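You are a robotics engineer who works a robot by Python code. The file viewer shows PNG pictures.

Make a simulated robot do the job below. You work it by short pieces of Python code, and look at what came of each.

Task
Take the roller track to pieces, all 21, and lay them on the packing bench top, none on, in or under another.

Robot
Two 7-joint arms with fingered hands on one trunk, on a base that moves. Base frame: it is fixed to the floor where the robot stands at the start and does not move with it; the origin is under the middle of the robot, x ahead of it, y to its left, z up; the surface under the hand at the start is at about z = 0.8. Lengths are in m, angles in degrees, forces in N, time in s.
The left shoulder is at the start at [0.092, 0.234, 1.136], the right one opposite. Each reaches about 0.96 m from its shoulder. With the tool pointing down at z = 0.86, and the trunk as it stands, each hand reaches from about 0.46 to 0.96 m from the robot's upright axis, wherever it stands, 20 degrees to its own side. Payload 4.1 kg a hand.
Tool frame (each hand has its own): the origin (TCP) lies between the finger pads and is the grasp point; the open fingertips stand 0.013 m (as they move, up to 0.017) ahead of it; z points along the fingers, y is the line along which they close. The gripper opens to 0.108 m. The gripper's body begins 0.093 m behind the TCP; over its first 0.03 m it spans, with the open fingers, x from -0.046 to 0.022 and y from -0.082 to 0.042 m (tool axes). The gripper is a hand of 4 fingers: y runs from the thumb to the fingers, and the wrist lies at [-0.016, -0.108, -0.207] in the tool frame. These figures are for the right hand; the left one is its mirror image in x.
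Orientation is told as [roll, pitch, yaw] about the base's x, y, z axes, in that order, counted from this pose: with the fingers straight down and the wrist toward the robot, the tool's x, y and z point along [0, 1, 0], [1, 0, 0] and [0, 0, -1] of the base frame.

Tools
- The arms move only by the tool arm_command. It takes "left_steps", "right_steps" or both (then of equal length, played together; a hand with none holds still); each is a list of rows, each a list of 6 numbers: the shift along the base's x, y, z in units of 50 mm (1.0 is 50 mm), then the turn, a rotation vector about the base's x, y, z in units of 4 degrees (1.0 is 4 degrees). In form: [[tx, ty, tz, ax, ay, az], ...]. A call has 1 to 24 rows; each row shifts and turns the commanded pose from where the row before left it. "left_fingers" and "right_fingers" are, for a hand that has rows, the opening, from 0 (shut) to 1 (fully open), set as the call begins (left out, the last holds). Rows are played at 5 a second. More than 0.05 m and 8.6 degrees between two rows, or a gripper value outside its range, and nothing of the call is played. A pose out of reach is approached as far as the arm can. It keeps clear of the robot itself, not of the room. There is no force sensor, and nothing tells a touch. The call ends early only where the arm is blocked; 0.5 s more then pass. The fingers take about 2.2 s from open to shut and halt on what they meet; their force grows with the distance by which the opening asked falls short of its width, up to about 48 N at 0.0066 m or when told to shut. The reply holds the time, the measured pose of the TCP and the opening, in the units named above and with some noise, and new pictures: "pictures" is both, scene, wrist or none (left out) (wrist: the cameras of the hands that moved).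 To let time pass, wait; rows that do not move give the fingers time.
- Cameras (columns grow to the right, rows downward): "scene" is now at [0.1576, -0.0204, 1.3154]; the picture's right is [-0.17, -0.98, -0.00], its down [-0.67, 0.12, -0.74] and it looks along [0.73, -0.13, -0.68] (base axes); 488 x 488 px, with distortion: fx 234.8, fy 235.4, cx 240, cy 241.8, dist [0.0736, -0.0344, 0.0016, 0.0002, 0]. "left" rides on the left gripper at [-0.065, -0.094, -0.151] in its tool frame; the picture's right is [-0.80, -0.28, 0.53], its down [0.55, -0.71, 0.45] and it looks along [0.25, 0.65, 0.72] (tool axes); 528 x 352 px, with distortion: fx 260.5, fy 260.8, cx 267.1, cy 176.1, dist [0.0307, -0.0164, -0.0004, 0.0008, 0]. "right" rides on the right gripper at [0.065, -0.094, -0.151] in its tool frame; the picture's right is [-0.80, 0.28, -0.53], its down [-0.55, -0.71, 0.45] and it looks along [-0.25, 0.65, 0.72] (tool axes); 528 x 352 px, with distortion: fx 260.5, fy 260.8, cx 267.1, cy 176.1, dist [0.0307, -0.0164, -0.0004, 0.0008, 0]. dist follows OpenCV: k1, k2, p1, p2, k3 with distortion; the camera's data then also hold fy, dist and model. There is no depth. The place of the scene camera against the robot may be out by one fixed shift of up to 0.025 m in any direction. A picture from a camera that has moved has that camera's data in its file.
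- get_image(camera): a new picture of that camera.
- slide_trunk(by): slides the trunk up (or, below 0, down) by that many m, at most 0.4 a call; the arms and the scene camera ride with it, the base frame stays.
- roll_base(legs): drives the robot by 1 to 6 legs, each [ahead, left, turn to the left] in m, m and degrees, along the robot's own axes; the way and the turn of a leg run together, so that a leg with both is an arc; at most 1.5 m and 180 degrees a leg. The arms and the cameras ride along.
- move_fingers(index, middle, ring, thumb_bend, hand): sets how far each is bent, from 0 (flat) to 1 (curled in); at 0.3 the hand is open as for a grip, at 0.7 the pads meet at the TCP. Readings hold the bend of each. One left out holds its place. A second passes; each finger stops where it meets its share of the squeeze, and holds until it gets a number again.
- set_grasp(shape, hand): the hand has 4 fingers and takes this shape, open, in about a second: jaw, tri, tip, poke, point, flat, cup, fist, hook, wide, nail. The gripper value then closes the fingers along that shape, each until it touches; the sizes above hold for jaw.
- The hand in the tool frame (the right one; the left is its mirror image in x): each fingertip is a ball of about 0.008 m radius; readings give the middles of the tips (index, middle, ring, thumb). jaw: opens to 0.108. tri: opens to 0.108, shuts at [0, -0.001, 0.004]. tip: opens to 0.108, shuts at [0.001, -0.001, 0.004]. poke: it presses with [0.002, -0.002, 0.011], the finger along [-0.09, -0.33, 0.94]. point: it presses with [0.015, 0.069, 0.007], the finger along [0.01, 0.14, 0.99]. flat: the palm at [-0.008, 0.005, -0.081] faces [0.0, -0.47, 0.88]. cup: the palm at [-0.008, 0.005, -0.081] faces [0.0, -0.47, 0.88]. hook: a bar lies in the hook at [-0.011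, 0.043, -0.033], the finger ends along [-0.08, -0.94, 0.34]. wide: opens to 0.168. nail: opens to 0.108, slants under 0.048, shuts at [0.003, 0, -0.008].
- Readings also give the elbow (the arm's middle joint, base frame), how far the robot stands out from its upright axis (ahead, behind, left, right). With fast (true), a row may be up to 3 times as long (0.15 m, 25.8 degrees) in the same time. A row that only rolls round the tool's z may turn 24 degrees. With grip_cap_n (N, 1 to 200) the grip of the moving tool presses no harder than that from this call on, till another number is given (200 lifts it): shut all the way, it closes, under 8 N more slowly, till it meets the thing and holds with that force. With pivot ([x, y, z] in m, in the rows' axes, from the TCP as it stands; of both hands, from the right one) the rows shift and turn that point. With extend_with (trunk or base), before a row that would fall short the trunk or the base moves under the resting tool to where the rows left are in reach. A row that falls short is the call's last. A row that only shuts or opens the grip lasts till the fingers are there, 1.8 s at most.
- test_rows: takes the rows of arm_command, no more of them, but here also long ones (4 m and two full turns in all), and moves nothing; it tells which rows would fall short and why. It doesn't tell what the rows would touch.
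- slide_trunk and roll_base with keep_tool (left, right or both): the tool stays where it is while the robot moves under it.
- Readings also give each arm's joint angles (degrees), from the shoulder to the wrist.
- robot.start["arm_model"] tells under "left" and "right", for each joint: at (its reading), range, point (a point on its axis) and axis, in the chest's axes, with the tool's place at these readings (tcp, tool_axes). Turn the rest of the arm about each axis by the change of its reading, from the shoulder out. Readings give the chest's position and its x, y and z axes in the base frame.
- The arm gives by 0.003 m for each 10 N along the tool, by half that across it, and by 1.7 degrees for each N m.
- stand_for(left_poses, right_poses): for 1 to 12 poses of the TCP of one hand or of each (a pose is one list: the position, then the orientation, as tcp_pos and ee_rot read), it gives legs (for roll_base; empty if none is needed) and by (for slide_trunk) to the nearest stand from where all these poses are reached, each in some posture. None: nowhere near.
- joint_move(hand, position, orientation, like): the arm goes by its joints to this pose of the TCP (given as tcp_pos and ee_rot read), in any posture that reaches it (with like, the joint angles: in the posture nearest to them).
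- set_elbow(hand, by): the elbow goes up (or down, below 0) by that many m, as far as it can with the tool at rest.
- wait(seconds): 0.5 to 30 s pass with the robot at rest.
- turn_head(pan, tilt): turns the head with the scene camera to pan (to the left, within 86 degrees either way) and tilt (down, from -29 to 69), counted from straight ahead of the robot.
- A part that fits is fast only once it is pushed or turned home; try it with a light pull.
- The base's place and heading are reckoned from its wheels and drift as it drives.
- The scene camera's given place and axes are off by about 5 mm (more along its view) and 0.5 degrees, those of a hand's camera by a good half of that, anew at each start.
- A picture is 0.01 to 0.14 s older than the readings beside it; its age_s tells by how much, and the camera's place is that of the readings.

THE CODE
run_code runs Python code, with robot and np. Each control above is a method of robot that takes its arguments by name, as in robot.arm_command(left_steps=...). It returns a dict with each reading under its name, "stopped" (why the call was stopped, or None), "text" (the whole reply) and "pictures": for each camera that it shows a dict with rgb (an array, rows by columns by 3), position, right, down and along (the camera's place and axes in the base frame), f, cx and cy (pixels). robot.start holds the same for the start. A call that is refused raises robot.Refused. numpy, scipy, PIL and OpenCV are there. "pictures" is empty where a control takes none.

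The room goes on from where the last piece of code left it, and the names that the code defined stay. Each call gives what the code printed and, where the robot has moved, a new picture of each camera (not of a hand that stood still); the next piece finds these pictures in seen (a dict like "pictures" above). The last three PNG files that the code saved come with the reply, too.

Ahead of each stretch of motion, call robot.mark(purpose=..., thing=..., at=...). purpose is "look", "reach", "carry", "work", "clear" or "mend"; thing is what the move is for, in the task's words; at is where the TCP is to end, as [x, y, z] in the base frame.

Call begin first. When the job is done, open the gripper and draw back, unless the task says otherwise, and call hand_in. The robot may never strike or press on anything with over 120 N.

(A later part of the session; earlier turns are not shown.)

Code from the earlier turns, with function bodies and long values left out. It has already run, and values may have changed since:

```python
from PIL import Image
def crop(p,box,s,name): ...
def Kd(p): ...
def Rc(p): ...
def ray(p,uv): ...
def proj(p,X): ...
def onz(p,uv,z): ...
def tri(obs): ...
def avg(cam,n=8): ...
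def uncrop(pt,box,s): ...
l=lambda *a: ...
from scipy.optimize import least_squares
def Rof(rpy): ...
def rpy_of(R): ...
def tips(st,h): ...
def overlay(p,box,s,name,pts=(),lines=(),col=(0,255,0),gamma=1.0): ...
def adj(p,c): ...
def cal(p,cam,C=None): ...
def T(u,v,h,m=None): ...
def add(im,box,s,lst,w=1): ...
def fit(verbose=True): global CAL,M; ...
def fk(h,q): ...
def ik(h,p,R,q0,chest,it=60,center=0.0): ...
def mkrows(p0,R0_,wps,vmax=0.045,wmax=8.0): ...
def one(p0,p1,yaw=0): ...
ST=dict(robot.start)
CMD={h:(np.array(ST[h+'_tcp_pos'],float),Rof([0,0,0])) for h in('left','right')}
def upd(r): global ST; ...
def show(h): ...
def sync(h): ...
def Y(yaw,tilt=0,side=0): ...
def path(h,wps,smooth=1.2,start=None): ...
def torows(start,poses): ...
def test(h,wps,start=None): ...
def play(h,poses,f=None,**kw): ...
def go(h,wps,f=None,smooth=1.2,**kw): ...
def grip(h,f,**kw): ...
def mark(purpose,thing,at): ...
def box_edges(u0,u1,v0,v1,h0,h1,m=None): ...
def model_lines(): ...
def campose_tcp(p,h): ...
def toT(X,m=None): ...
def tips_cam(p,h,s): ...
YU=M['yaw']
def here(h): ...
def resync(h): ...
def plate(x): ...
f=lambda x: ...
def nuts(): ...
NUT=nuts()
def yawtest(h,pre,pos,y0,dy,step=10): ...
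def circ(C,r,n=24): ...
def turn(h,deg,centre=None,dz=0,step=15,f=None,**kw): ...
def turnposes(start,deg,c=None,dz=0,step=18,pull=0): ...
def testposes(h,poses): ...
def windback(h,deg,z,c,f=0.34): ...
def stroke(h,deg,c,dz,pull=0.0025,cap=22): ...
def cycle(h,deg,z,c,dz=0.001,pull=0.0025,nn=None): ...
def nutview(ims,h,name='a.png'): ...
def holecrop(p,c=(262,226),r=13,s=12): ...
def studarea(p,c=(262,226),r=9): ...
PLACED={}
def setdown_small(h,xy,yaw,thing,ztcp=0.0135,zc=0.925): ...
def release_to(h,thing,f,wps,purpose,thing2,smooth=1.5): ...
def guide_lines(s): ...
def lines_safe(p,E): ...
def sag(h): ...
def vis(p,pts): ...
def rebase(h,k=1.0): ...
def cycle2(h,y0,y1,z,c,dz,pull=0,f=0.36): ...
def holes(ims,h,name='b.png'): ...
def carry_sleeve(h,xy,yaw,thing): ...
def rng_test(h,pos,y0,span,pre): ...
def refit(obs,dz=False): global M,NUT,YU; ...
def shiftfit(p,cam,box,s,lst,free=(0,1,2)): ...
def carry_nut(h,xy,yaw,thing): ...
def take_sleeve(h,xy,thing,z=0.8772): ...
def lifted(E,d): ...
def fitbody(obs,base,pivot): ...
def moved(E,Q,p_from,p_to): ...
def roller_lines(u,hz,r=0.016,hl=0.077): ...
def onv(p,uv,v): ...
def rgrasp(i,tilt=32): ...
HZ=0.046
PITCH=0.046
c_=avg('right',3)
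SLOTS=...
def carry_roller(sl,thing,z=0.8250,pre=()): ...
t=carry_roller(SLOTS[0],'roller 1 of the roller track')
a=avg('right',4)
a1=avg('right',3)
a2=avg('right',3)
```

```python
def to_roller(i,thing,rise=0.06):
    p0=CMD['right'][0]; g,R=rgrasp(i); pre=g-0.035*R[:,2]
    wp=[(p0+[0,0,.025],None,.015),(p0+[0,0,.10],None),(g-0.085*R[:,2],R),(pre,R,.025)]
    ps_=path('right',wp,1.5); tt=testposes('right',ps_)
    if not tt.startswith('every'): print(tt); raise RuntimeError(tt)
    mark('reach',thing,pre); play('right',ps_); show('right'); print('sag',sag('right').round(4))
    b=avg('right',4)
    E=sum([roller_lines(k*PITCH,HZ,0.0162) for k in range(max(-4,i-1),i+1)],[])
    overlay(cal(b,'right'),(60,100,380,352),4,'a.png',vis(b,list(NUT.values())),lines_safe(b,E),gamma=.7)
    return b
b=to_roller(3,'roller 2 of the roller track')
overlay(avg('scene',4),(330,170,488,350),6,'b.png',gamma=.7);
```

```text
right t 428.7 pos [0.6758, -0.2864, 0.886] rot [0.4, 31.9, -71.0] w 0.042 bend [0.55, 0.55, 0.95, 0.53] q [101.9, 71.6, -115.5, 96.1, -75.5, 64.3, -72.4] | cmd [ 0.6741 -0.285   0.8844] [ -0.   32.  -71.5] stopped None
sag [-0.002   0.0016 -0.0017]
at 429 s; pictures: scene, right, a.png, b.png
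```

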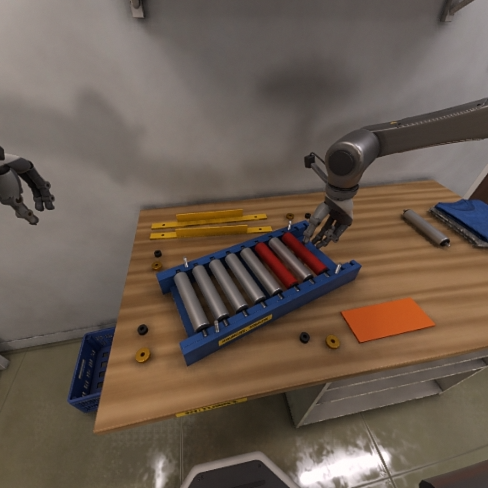

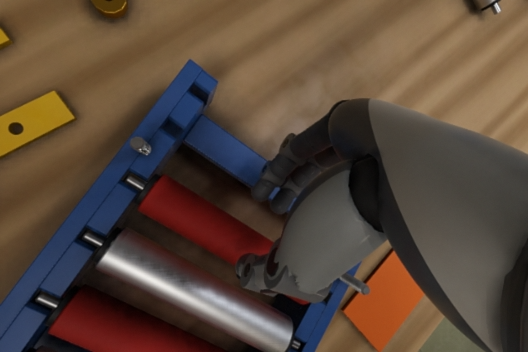

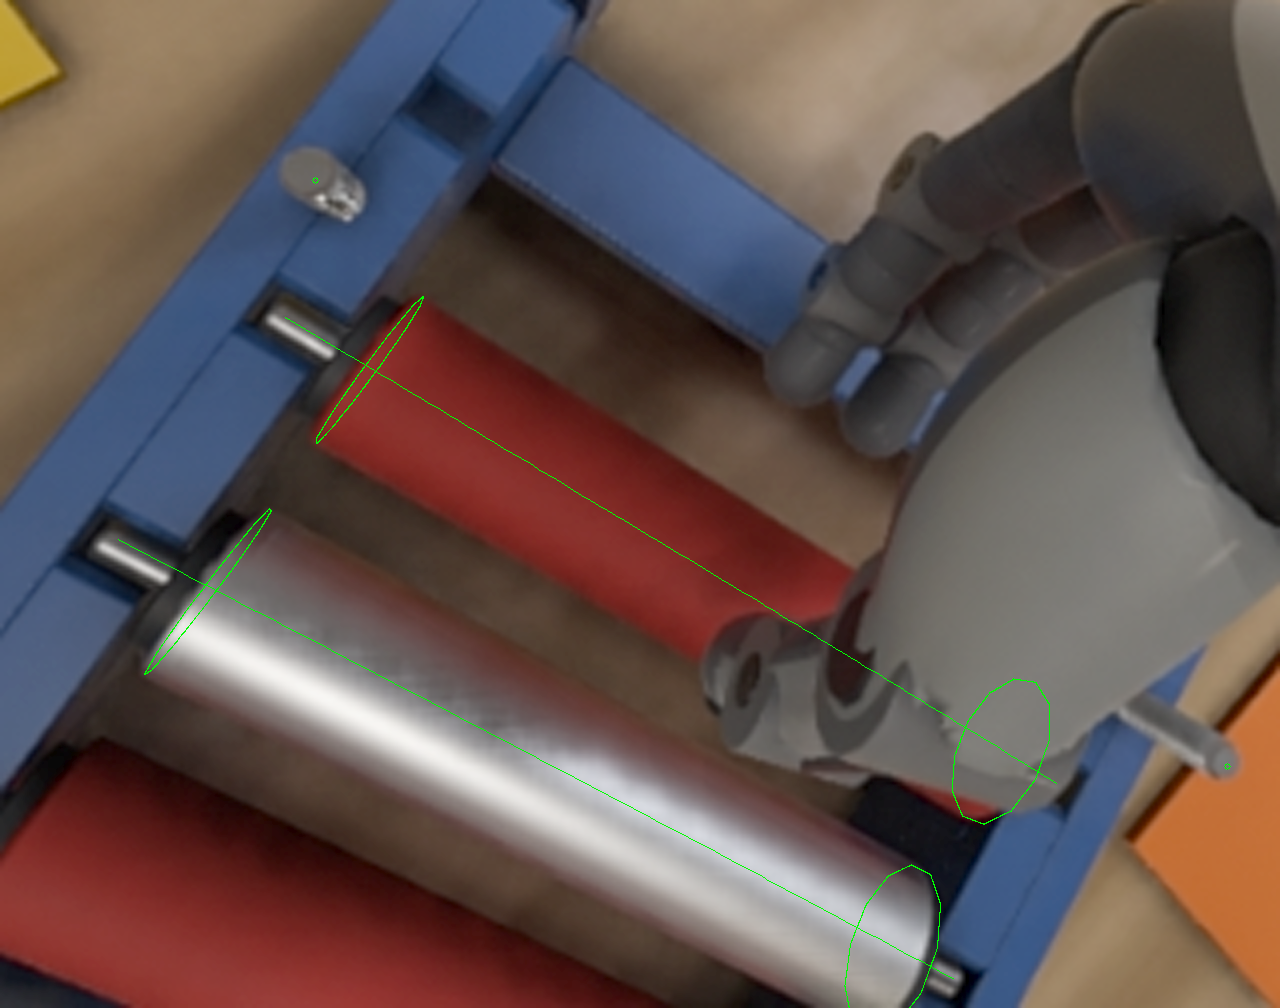

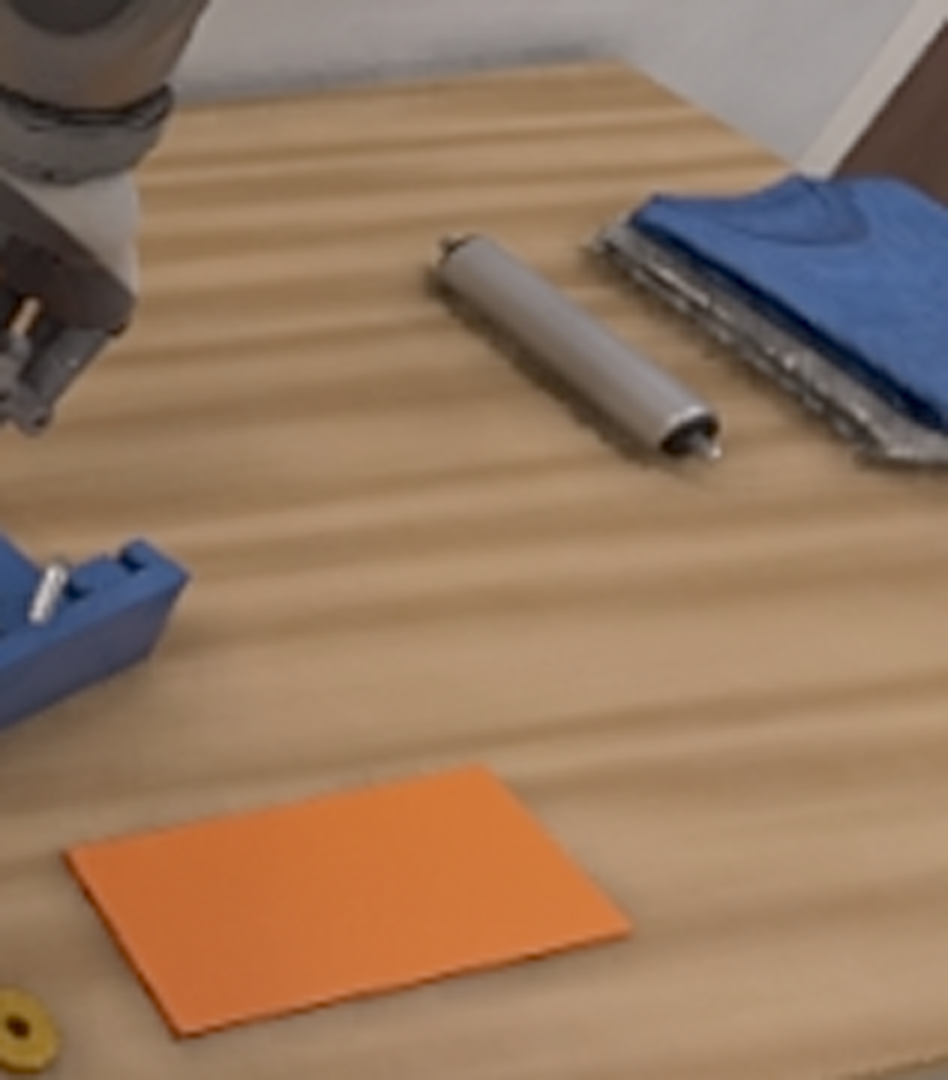

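```python
def take_roller(i,thing):
    print('rebase',rebase('right',0.7))
    g,R=rgrasp(i)
    mark('reach',thing,g)
    go('right',[(g,R,.014)]); d=sag('right'); print('at roller, sag',d.round(4))
    if np.abs(d).max()>0.004: raise RuntimeError('off')
    grip('right',0,grip_cap_n=20); print('w',ST['right_gripper_width'],ST['right_fingertips'])
    if not 0.024<ST['right_gripper_width']<0.036: raise RuntimeError('grip')
    return [(g+[0,0,.02],None,.01),(g+[0,0,.055],None,.028)]
def do_roller(k,z=0.8175):
    thing='roller %d of the roller track'%(k+1)
    pre=take_roller(4-k,thing)
    t=carry_roller(SLOTS[k],thing,z,pre); a1=avg('right',3)
    if not 0.022<ST['right_gripper_width']<0.036: raise RuntimeError('lost')
    mark('clear',thing,t+[0,0,.05]); grip('right',0.38); a2=avg('right',3)
    Image.fromarray(np.hstack([overlay(x,(60,80,380,340),2.5,None,gamma=.7) for x in(a1,a2)])).save('c.png')
    PLACED['roller%d'%(k+1)]=t
do_roller(1)
```

```text
rebase [-2.   1.6 -1.7]
at roller, sag [-0.0008  0.0004 -0.0007]
w 0.0276 [[0.0093, 0.0211, 0.003], [-0.0087, 0.0197, 0.0043], [-0.0269, -0.0075, -0.0621], [-0.0008, -0.0222, 0.0028]]
right t 435.2 pos [0.7551, -0.6564, 0.8197] rot [0.2, 0.1, -89.8] w 0.0245 bend [0.61, 0.61, 1.0, 0.59] q [86.9, 68.8, -121.6, 53.5, -92.2, 62.4, -82.3] | cmd [ 0.755  -0.655   0.8175] [  0.   0. -90.] stopped None
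sag [-0.0007  0.0011 -0.0011] [[0.0096, 0.0199, 0.004], [-0.0087, 0.0197, 0.0043], [-0.0273, -0.0036, -0.071], [-0.0008, -0.0222, 0.0028]]
at 437 s; pictures: scene, right, c.png
```

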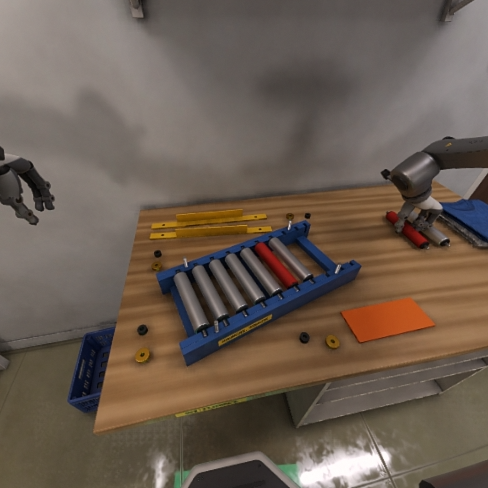

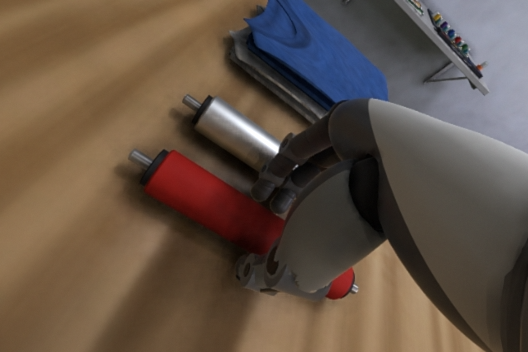

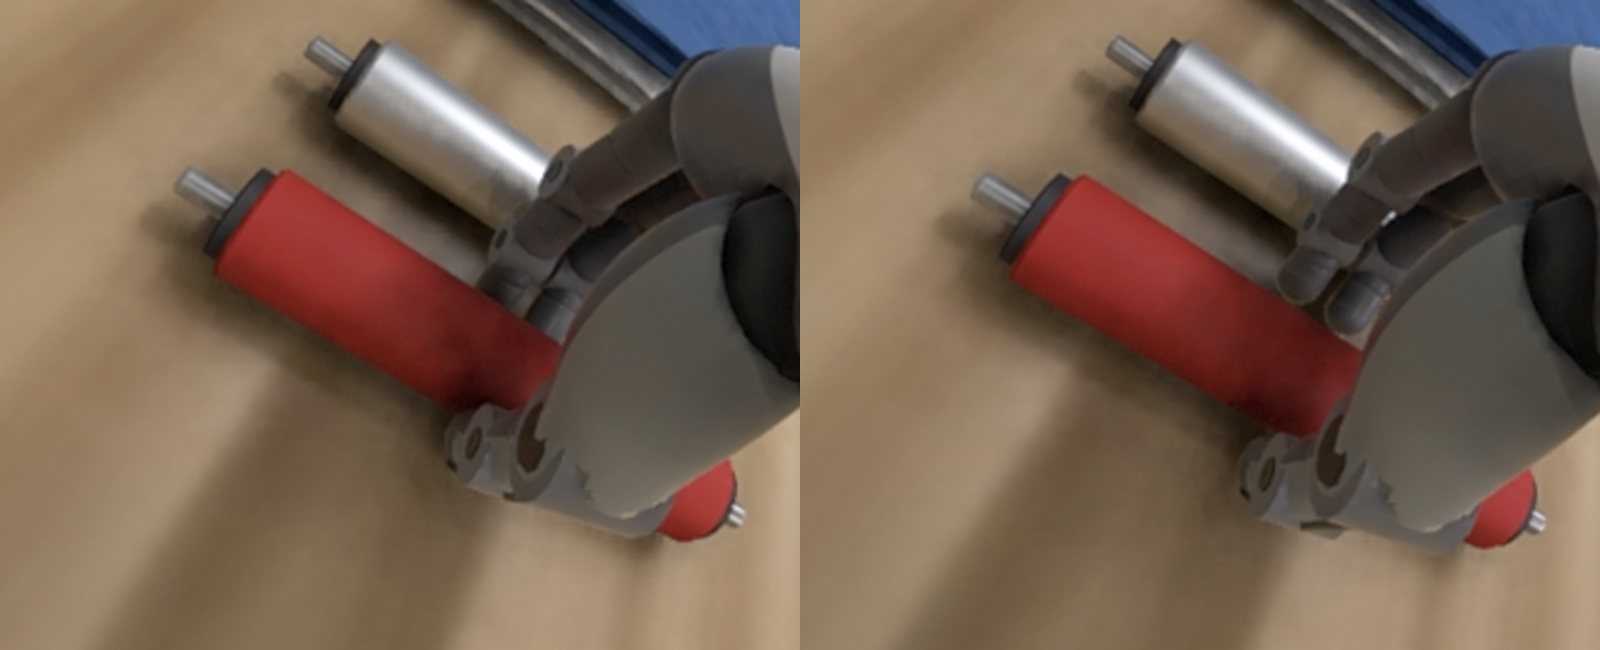

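```python
b=to_roller(2,'roller 3 of the roller track')
```

```text
right t 440.2 pos [0.657, -0.2424, 0.8836] rot [0.0, 32.0, -71.2] w 0.0408 bend [0.55, 0.55, 0.95, 0.55] q [100.7, 68.9, -111.6, 100.5, -77.9, 65.6, -64.2] | cmd [ 0.6595 -0.2414  0.8844] [ -0.   32.  -71.5] stopped None
sag [0.0018 0.0013 0.0013]
at 440 s; pictures: scene, right, a.png
```

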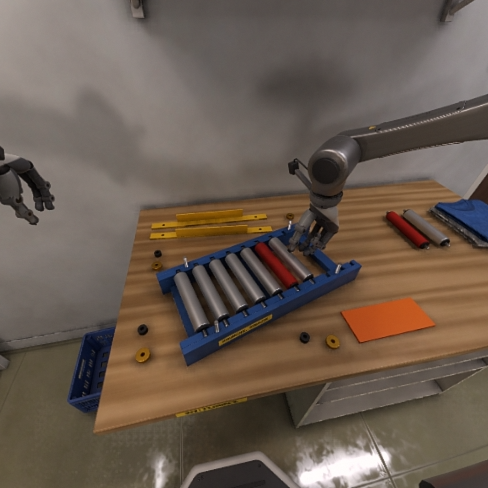

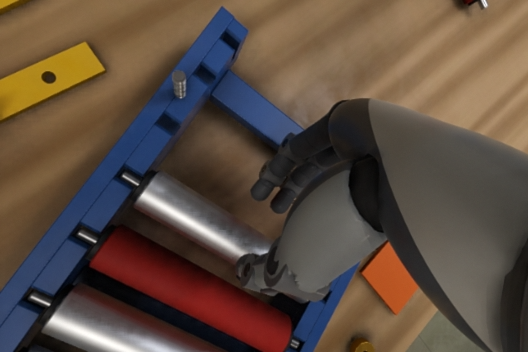

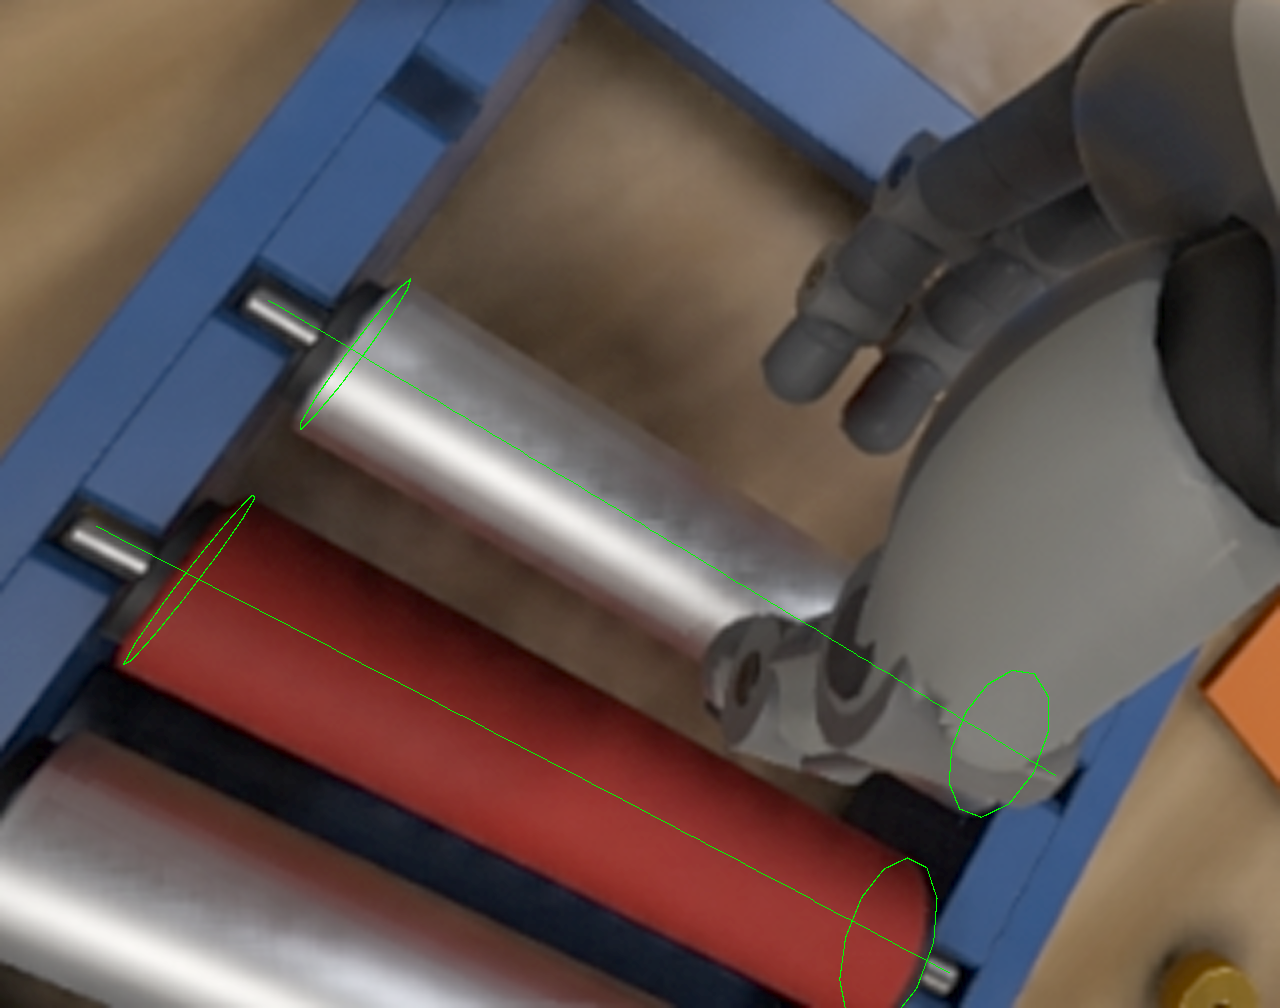

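```python
do_roller(2); b=to_roller(1,'roller 4 of the roller track')
```

```text
rebase [1.8 1.3 1.3]
at roller, sag [-0.0002 -0.0003 -0.0019]
w 0.0277 [[0.0098, 0.0212, 0.0045], [-0.009, 0.021, 0.0037], [-0.0271, -0.0062, -0.062], [-0.0003, -0.0212, 0.0029]]
right t 446.6 pos [0.7546, -0.5903, 0.8196] rot [0.0, 0.1, -89.8] w 0.0244 bend [0.61, 0.6, 1.0, 0.6] q [90.3, 67.4, -121.5, 62.6, -95.5, 66.8, -72.5] | cmd [ 0.755  -0.59    0.8175] [  0.   0. -90.] stopped None
sag [ 0.      0.0012 -0.0016] [[0.0101, 0.02, 0.0035], [-0.009, 0.021, 0.0037], [-0.0271, -0.0055, -0.0703], [-0.0003, -0.0212, 0.0029]]
right t 451.6 pos [0.6446, -0.1968, 0.8865] rot [0.0, 32.2, -71.2] w 0.0411 bend [0.54, 0.54, 0.95, 0.55] q [102.0, 64.7, -110.6, 103.3, -78.1, 65.6, -57.0] | cmd [ 0.6448 -0.1978  0.8844] [ -0.   32.  -71.5] stopped None
sag [ 0.0001 -0.0013 -0.0009]
at 452 s; pictures: scene, right, c.png, a.png
```

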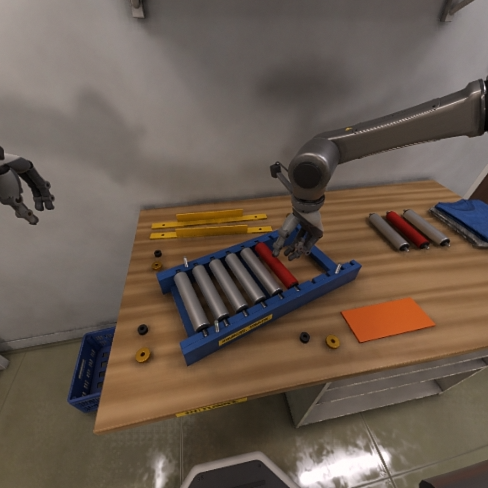

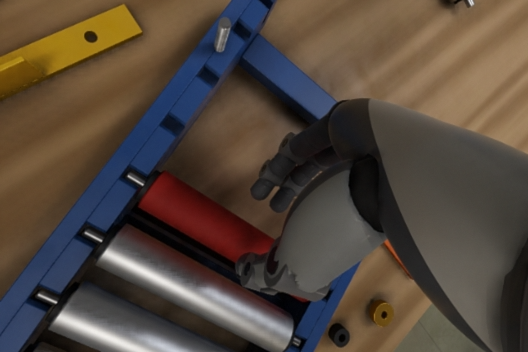

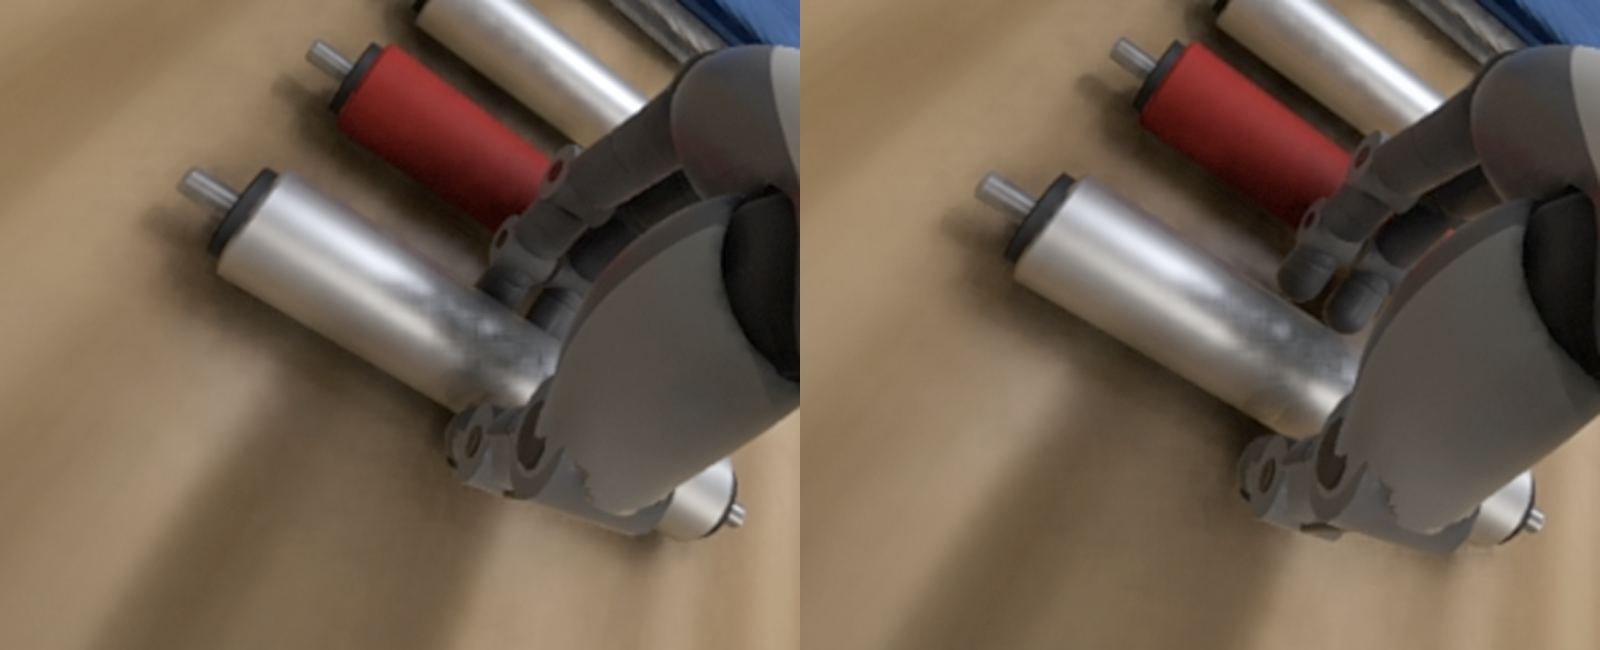

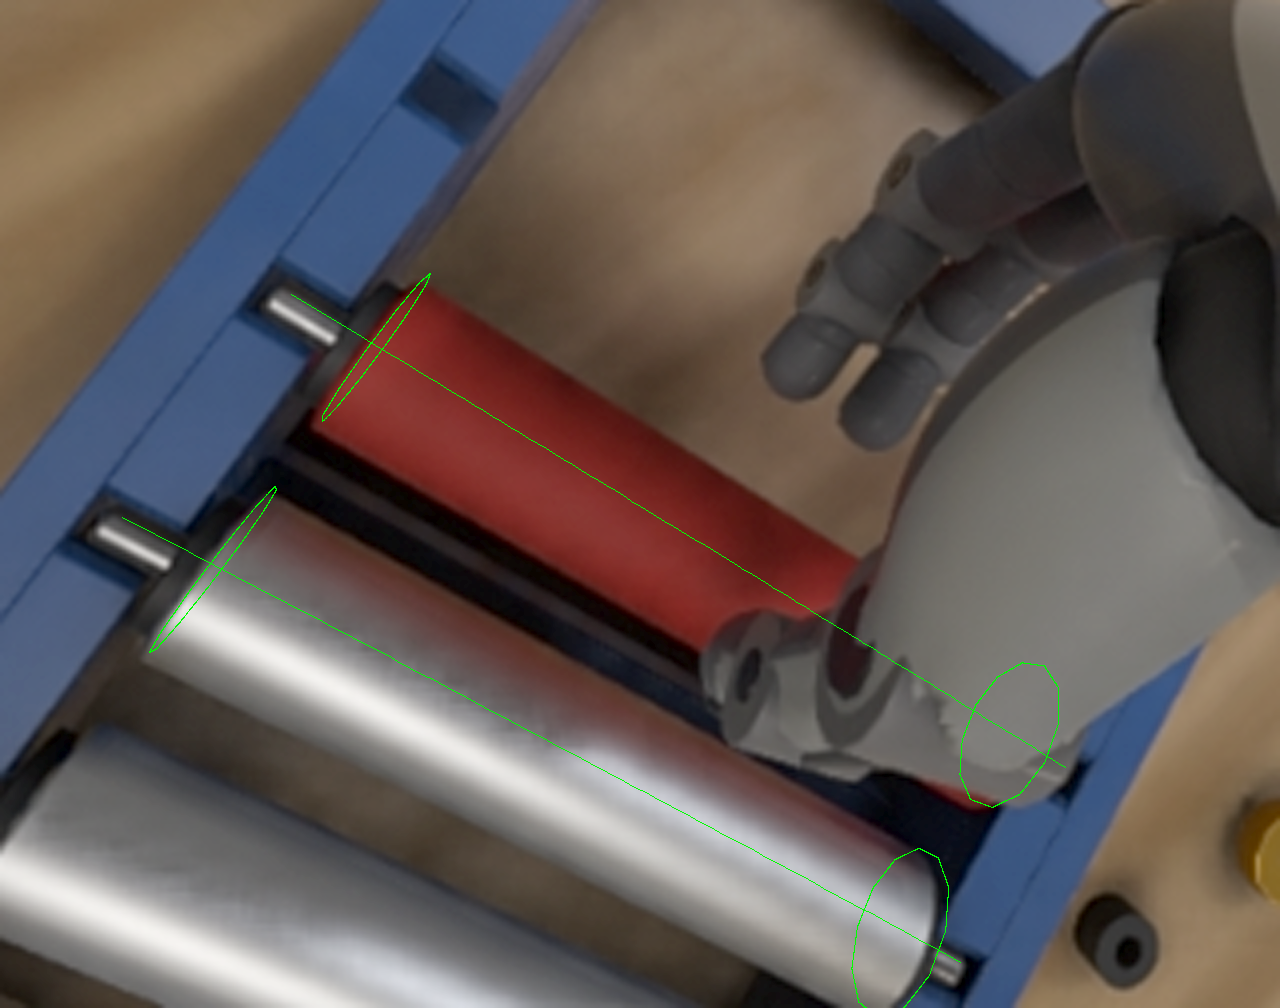

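```python
def take_roller(i,thing):
    print('rebase',rebase('right',0.35))
    g,R=rgrasp(i)
    mark('reach',thing,g)
    go('right',[(g,R,.014)]); d=sag('right'); print('at roller, sag',d.round(4))
    if np.abs(d).max()>0.004: raise RuntimeError('off')
    grip('right',0,grip_cap_n=20); print('w',ST['right_gripper_width'],ST['right_fingertips'])
    if not 0.024<ST['right_gripper_width']<0.036: raise RuntimeError('grip')
    return [(g+[0,0,.02],None,.01),(g+[0,0,.055],None,.028)]
do_roller(3,0.8168); b=to_roller(0,'roller 5 of the roller track')
```

```text
rebase [ 0.1 -1.3 -0.9]
at roller, sag [-0.0012  0.     -0.0011]
w 0.0287 [[0.0088, 0.0204, 0.0036], [-0.0089, 0.0198, 0.0035], [-0.0261, -0.006, -0.0638], [-0.0023, -0.0224, 0.0023]]
right t 458.0 pos [0.7565, -0.5241, 0.8199] rot [-0.1, 0.2, -89.7] w 0.0255 bend [0.61, 0.61, 1.0, 0.59] q [93.8, 64.0, -122.8, 69.3, -95.7, 70.3, -64.1] | cmd [ 0.755  -0.525   0.8168] [  0.   0. -90.] stopped None
sag [-0.002  -0.0005 -0.0027] [[0.0105, 0.02, 0.0035], [-0.0098, 0.0199, 0.004], [-0.0267, -0.005, -0.0714], [-0.0006, -0.0213, 0.0032]]
right t 463.1 pos [0.6311, -0.1524, 0.8854] rot [0.4, 31.9, -71.0] w 0.0409 bend [0.55, 0.55, 0.95, 0.55] q [103.6, 59.7, -110.4, 105.5, -78.4, 64.7, -49.7] | cmd [ 0.6302 -0.1542  0.8844] [ -0.   32.  -71.5] stopped None
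sag [-0.001  -0.0012 -0.0009]
at 463 s; pictures: scene, right, c.png, a.png
```

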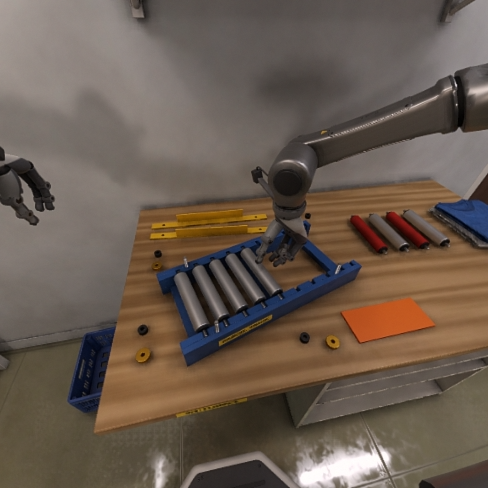

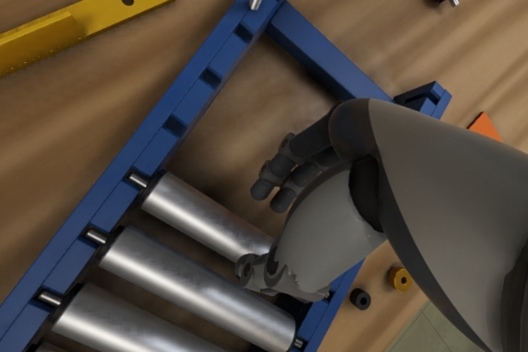

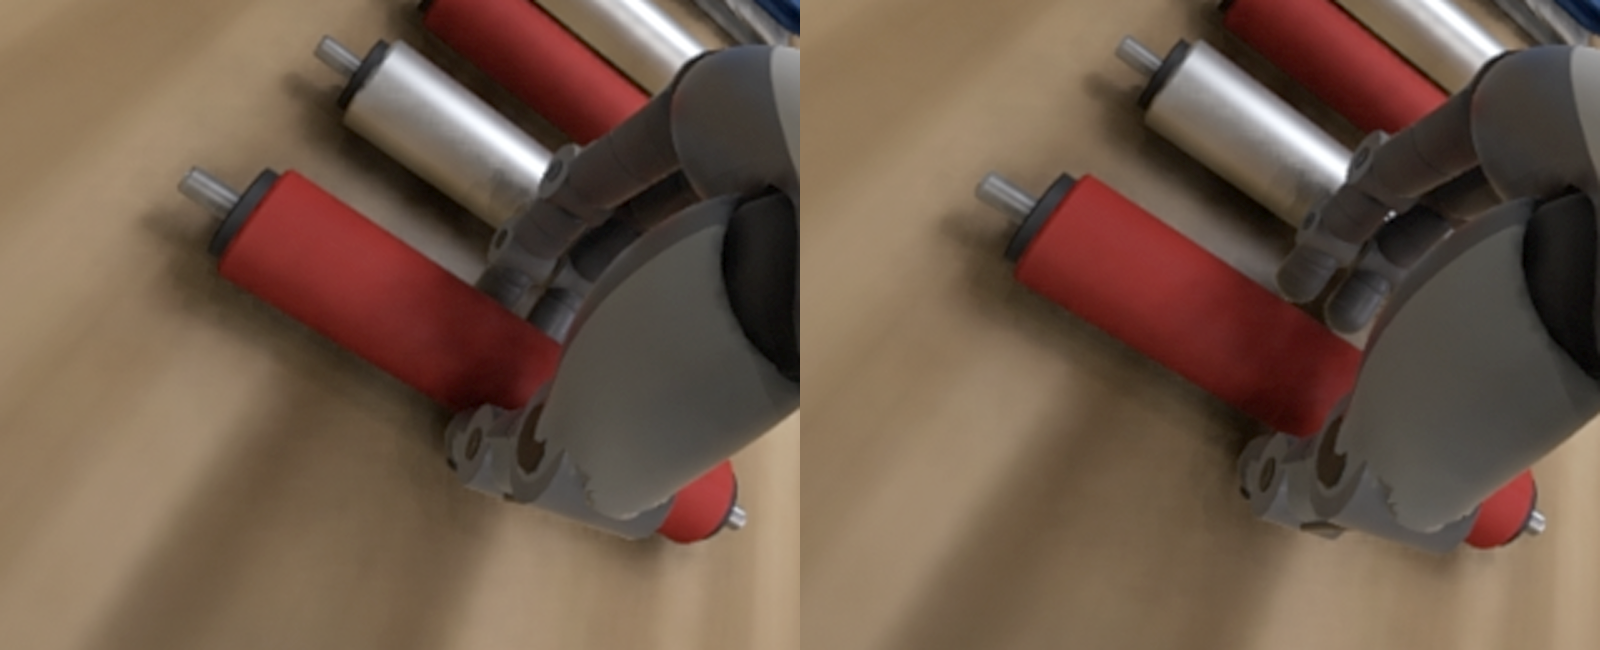

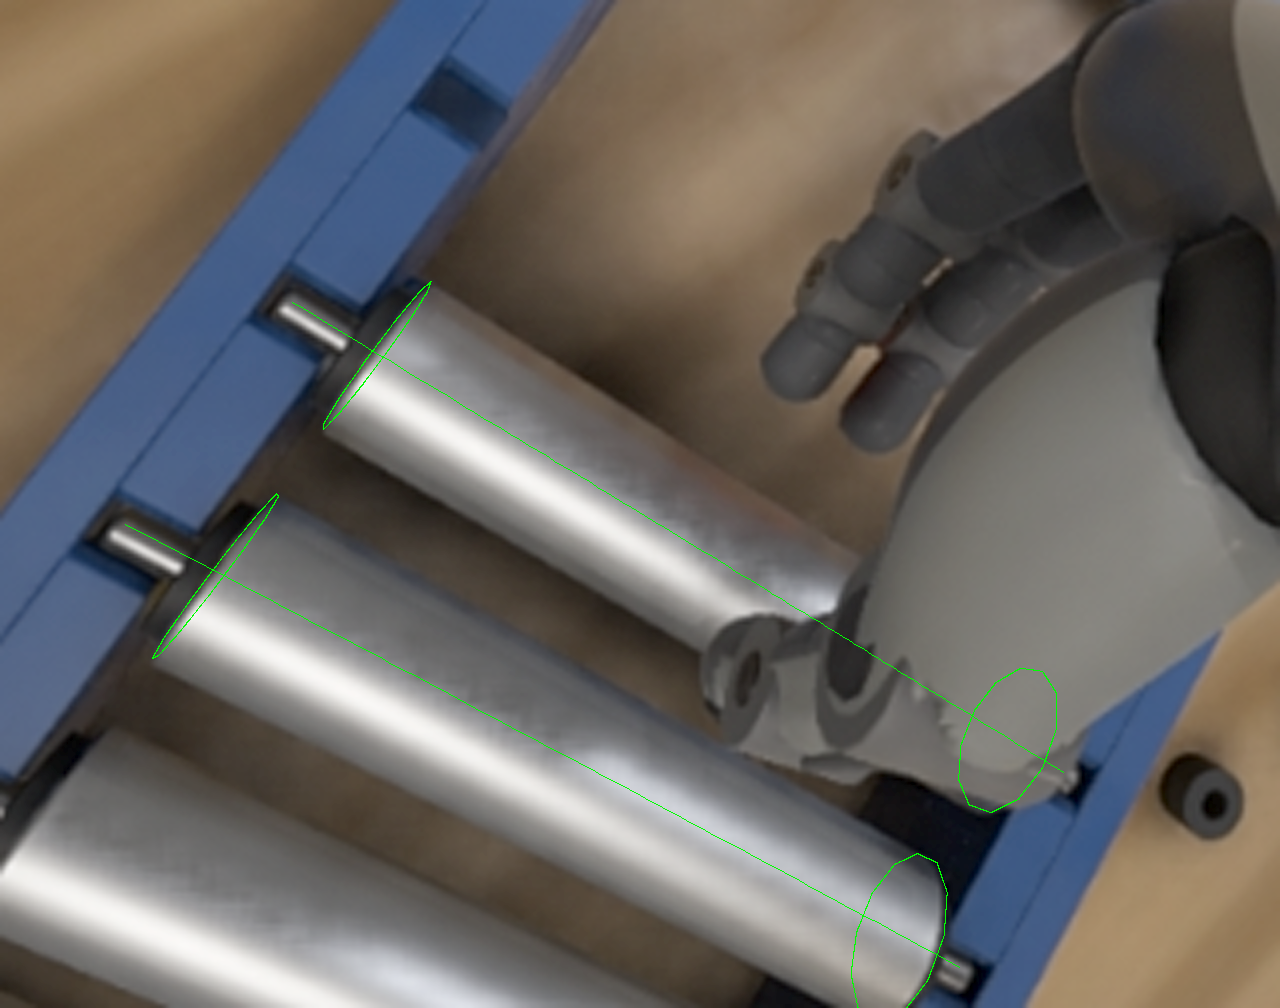

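```python
do_roller(4,0.8162); b=to_roller(-1,'roller 6 of the roller track')
```

```text
rebase [-1.  -1.2 -0.9]
at roller, sag [-0.0017 -0.0004 -0.0007]
w 0.0289 [[0.0097, 0.021, 0.0037], [-0.0093, 0.0209, 0.0045], [-0.0273, -0.0077, -0.063], [-0.001, -0.0203, 0.0018]]
right t 469.1 pos [0.7559, -0.4595, 0.8189] rot [0.2, -0.1, -89.3] w 0.0252 bend [0.61, 0.61, 1.0, 0.59] q [96.6, 59.2, -124.3, 74.1, -94.6, 72.5, -56.1] | cmd [ 0.755  -0.46    0.8162] [  0.   0. -90.] stopped None
sag [-0.0012 -0.     -0.0024] [[0.0088, 0.0193, 0.0042], [-0.0105, 0.02, 0.0036], [-0.0266, -0.0039, -0.0711], [-0.0009, -0.022, 0.0029]]
right t 474.0 pos [0.6154, -0.1097, 0.8865] rot [0.3, 31.9, -71.0] w 0.0418 bend [0.54, 0.55, 0.95, 0.53] q [104.8, 54.5, -109.6, 107.3, -78.4, 64.2, -42.7] | cmd [ 0.6156 -0.1106  0.8844] [ -0.   32.  -71.5] stopped None
sag [ 0.0001 -0.0002 -0.0015]
at 474 s; pictures: scene, right, c.png, a.png
```

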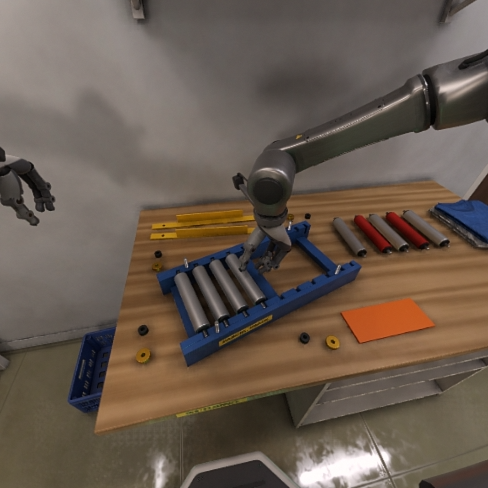

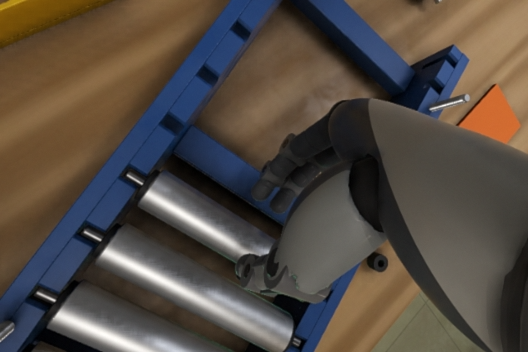

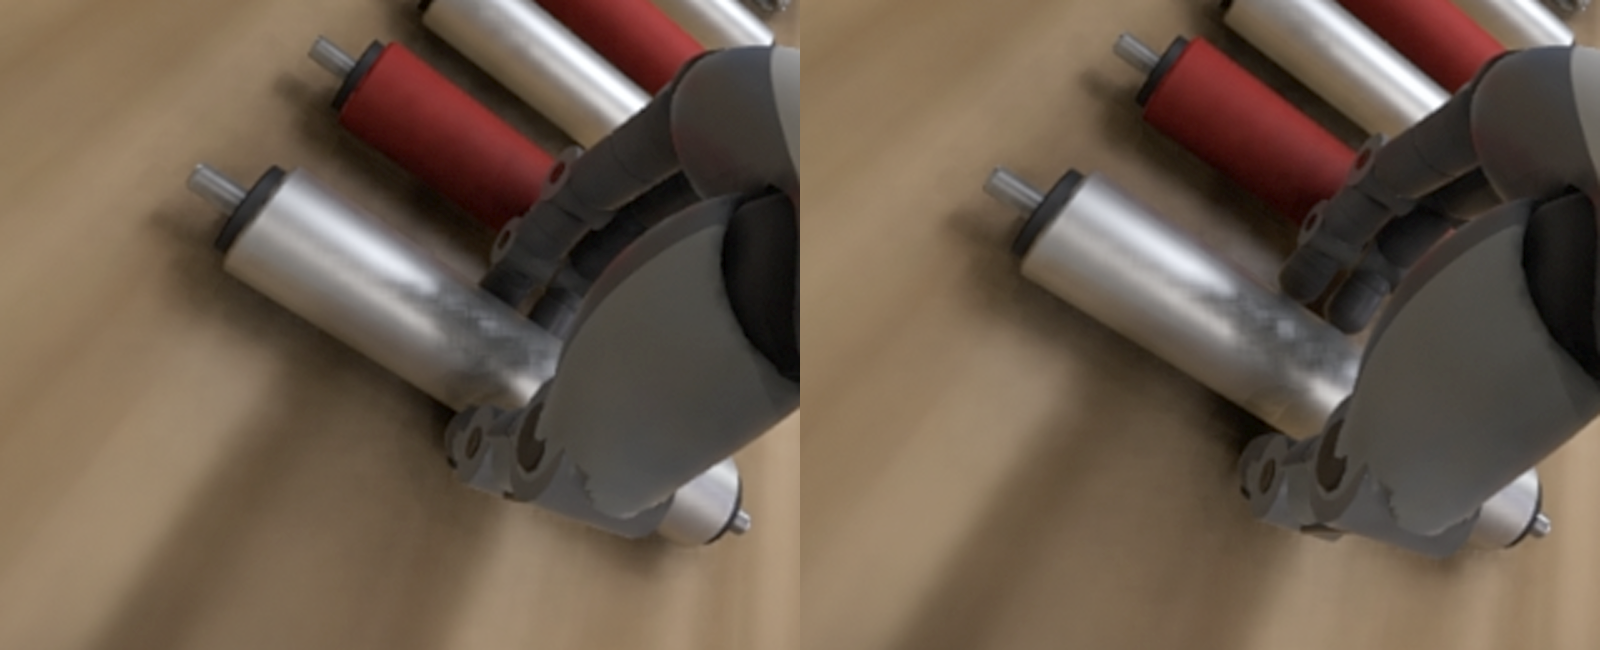

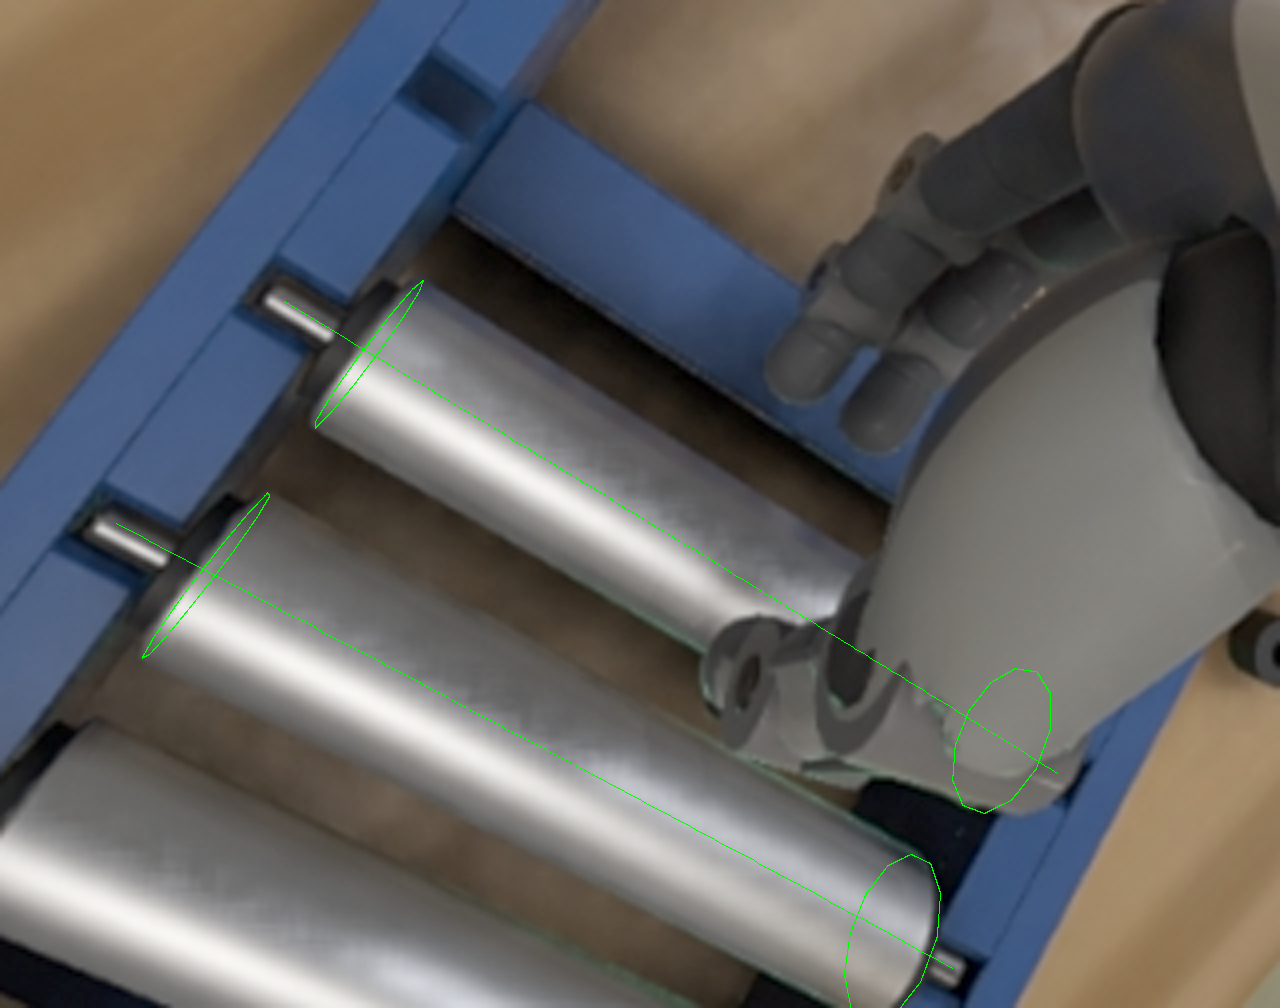

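```python
def carry_roller(sl,thing,z=0.8165,pre=()):
    t=np.array([*sl,z]); p0=CMD['right'][0]
    wp=list(pre)+[(np.r_[0.15*t[:2]+0.85*p0[:2],0.94],Y(YU-3,27)),(t+[0,0.02,.115],Y(-90)),(t+[0,0,.06],None),(t+[0,0,.015],None,.035),(t,None,.007)]
    ps_=path('right',wp,1.6); tt=testposes('right',ps_)
    if not tt.startswith('every'): print(tt); raise RuntimeError(tt)
    mark('carry',thing,t); play('right',ps_); show('right'); print(len(ps_),'rows; sag',sag('right').round(4),ST['right_fingertips']); return t
def to_roller(i,thing):
    p0=CMD['right'][0]; g,R=rgrasp(i); pre=g-0.035*R[:,2]
    wp=[(p0+[0,0,.025],None,.015),(p0+[0,0.01,.115],None),(g-0.105*R[:,2],R),(pre,R,.03)]
    ps_=path('right',wp,1.5); tt=testposes('right',ps_)
    if not tt.startswith('every'): print(tt); raise RuntimeError(tt)
    mark('reach',thing,pre); play('right',ps_); show('right'); print(len(ps_),'rows; sag',sag('right').round(4))
    b=avg('right',4)
    E=sum([roller_lines(k*PITCH,HZ,0.0162) for k in range(max(-4,i-1),i+1)],[])
    overlay(cal(b,'right'),(60,100,380,352),4,'a.png',vis(b,list(NUT.values())),lines_safe(b,E),gamma=.7)
    return b
do_roller(5,0.8170); b=to_roller(-2,'roller 7 of the roller track')
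```

```text
rebase [ 0.1 -0.2 -1.5]
at roller, sag [-0.0007  0.     -0.0003]
w 0.0244 [[0.0093, 0.02, 0.0048], [-0.0102, 0.0199, 0.0039], [-0.0271, -0.0065, -0.062], [-0.0006, -0.0224, 0.0028]]
right t 483.2 pos [0.5252, -0.7653, 0.8196] rot [0.0, -0.1, -89.5] w 0.0229 bend [0.61, 0.61, 1.0, 0.6] q [86.8, 102.1, -122.7, 82.3, -109.3, 54.9, -80.4] | cmd [ 0.525 -0.765  0.817] [  0.   0. -90.] stopped None
25 rows; sag [-0.0002  0.0003 -0.0021] [[0.0099, 0.0192, 0.0052], [-0.0088, 0.0203, 0.0037], [-0.027, -0.0059, -0.0714], [-0.0006, -0.0224, 0.0028]]
right t 490.6 pos [0.5996, -0.068, 0.8866] rot [0.2, 31.9, -71.2] w 0.0408 bend [0.55, 0.54, 0.95, 0.55] q [100.1, 50.0, -99.9, 107.5, -81.6, 70.9, -35.4] | cmd [ 0.601  -0.0669  0.8844] [ -0.   32.  -71.5] stopped None
23 rows; sag [ 0.001   0.0009 -0.0015]
at 491 s; pictures: scene, right, c.png, a.png
```

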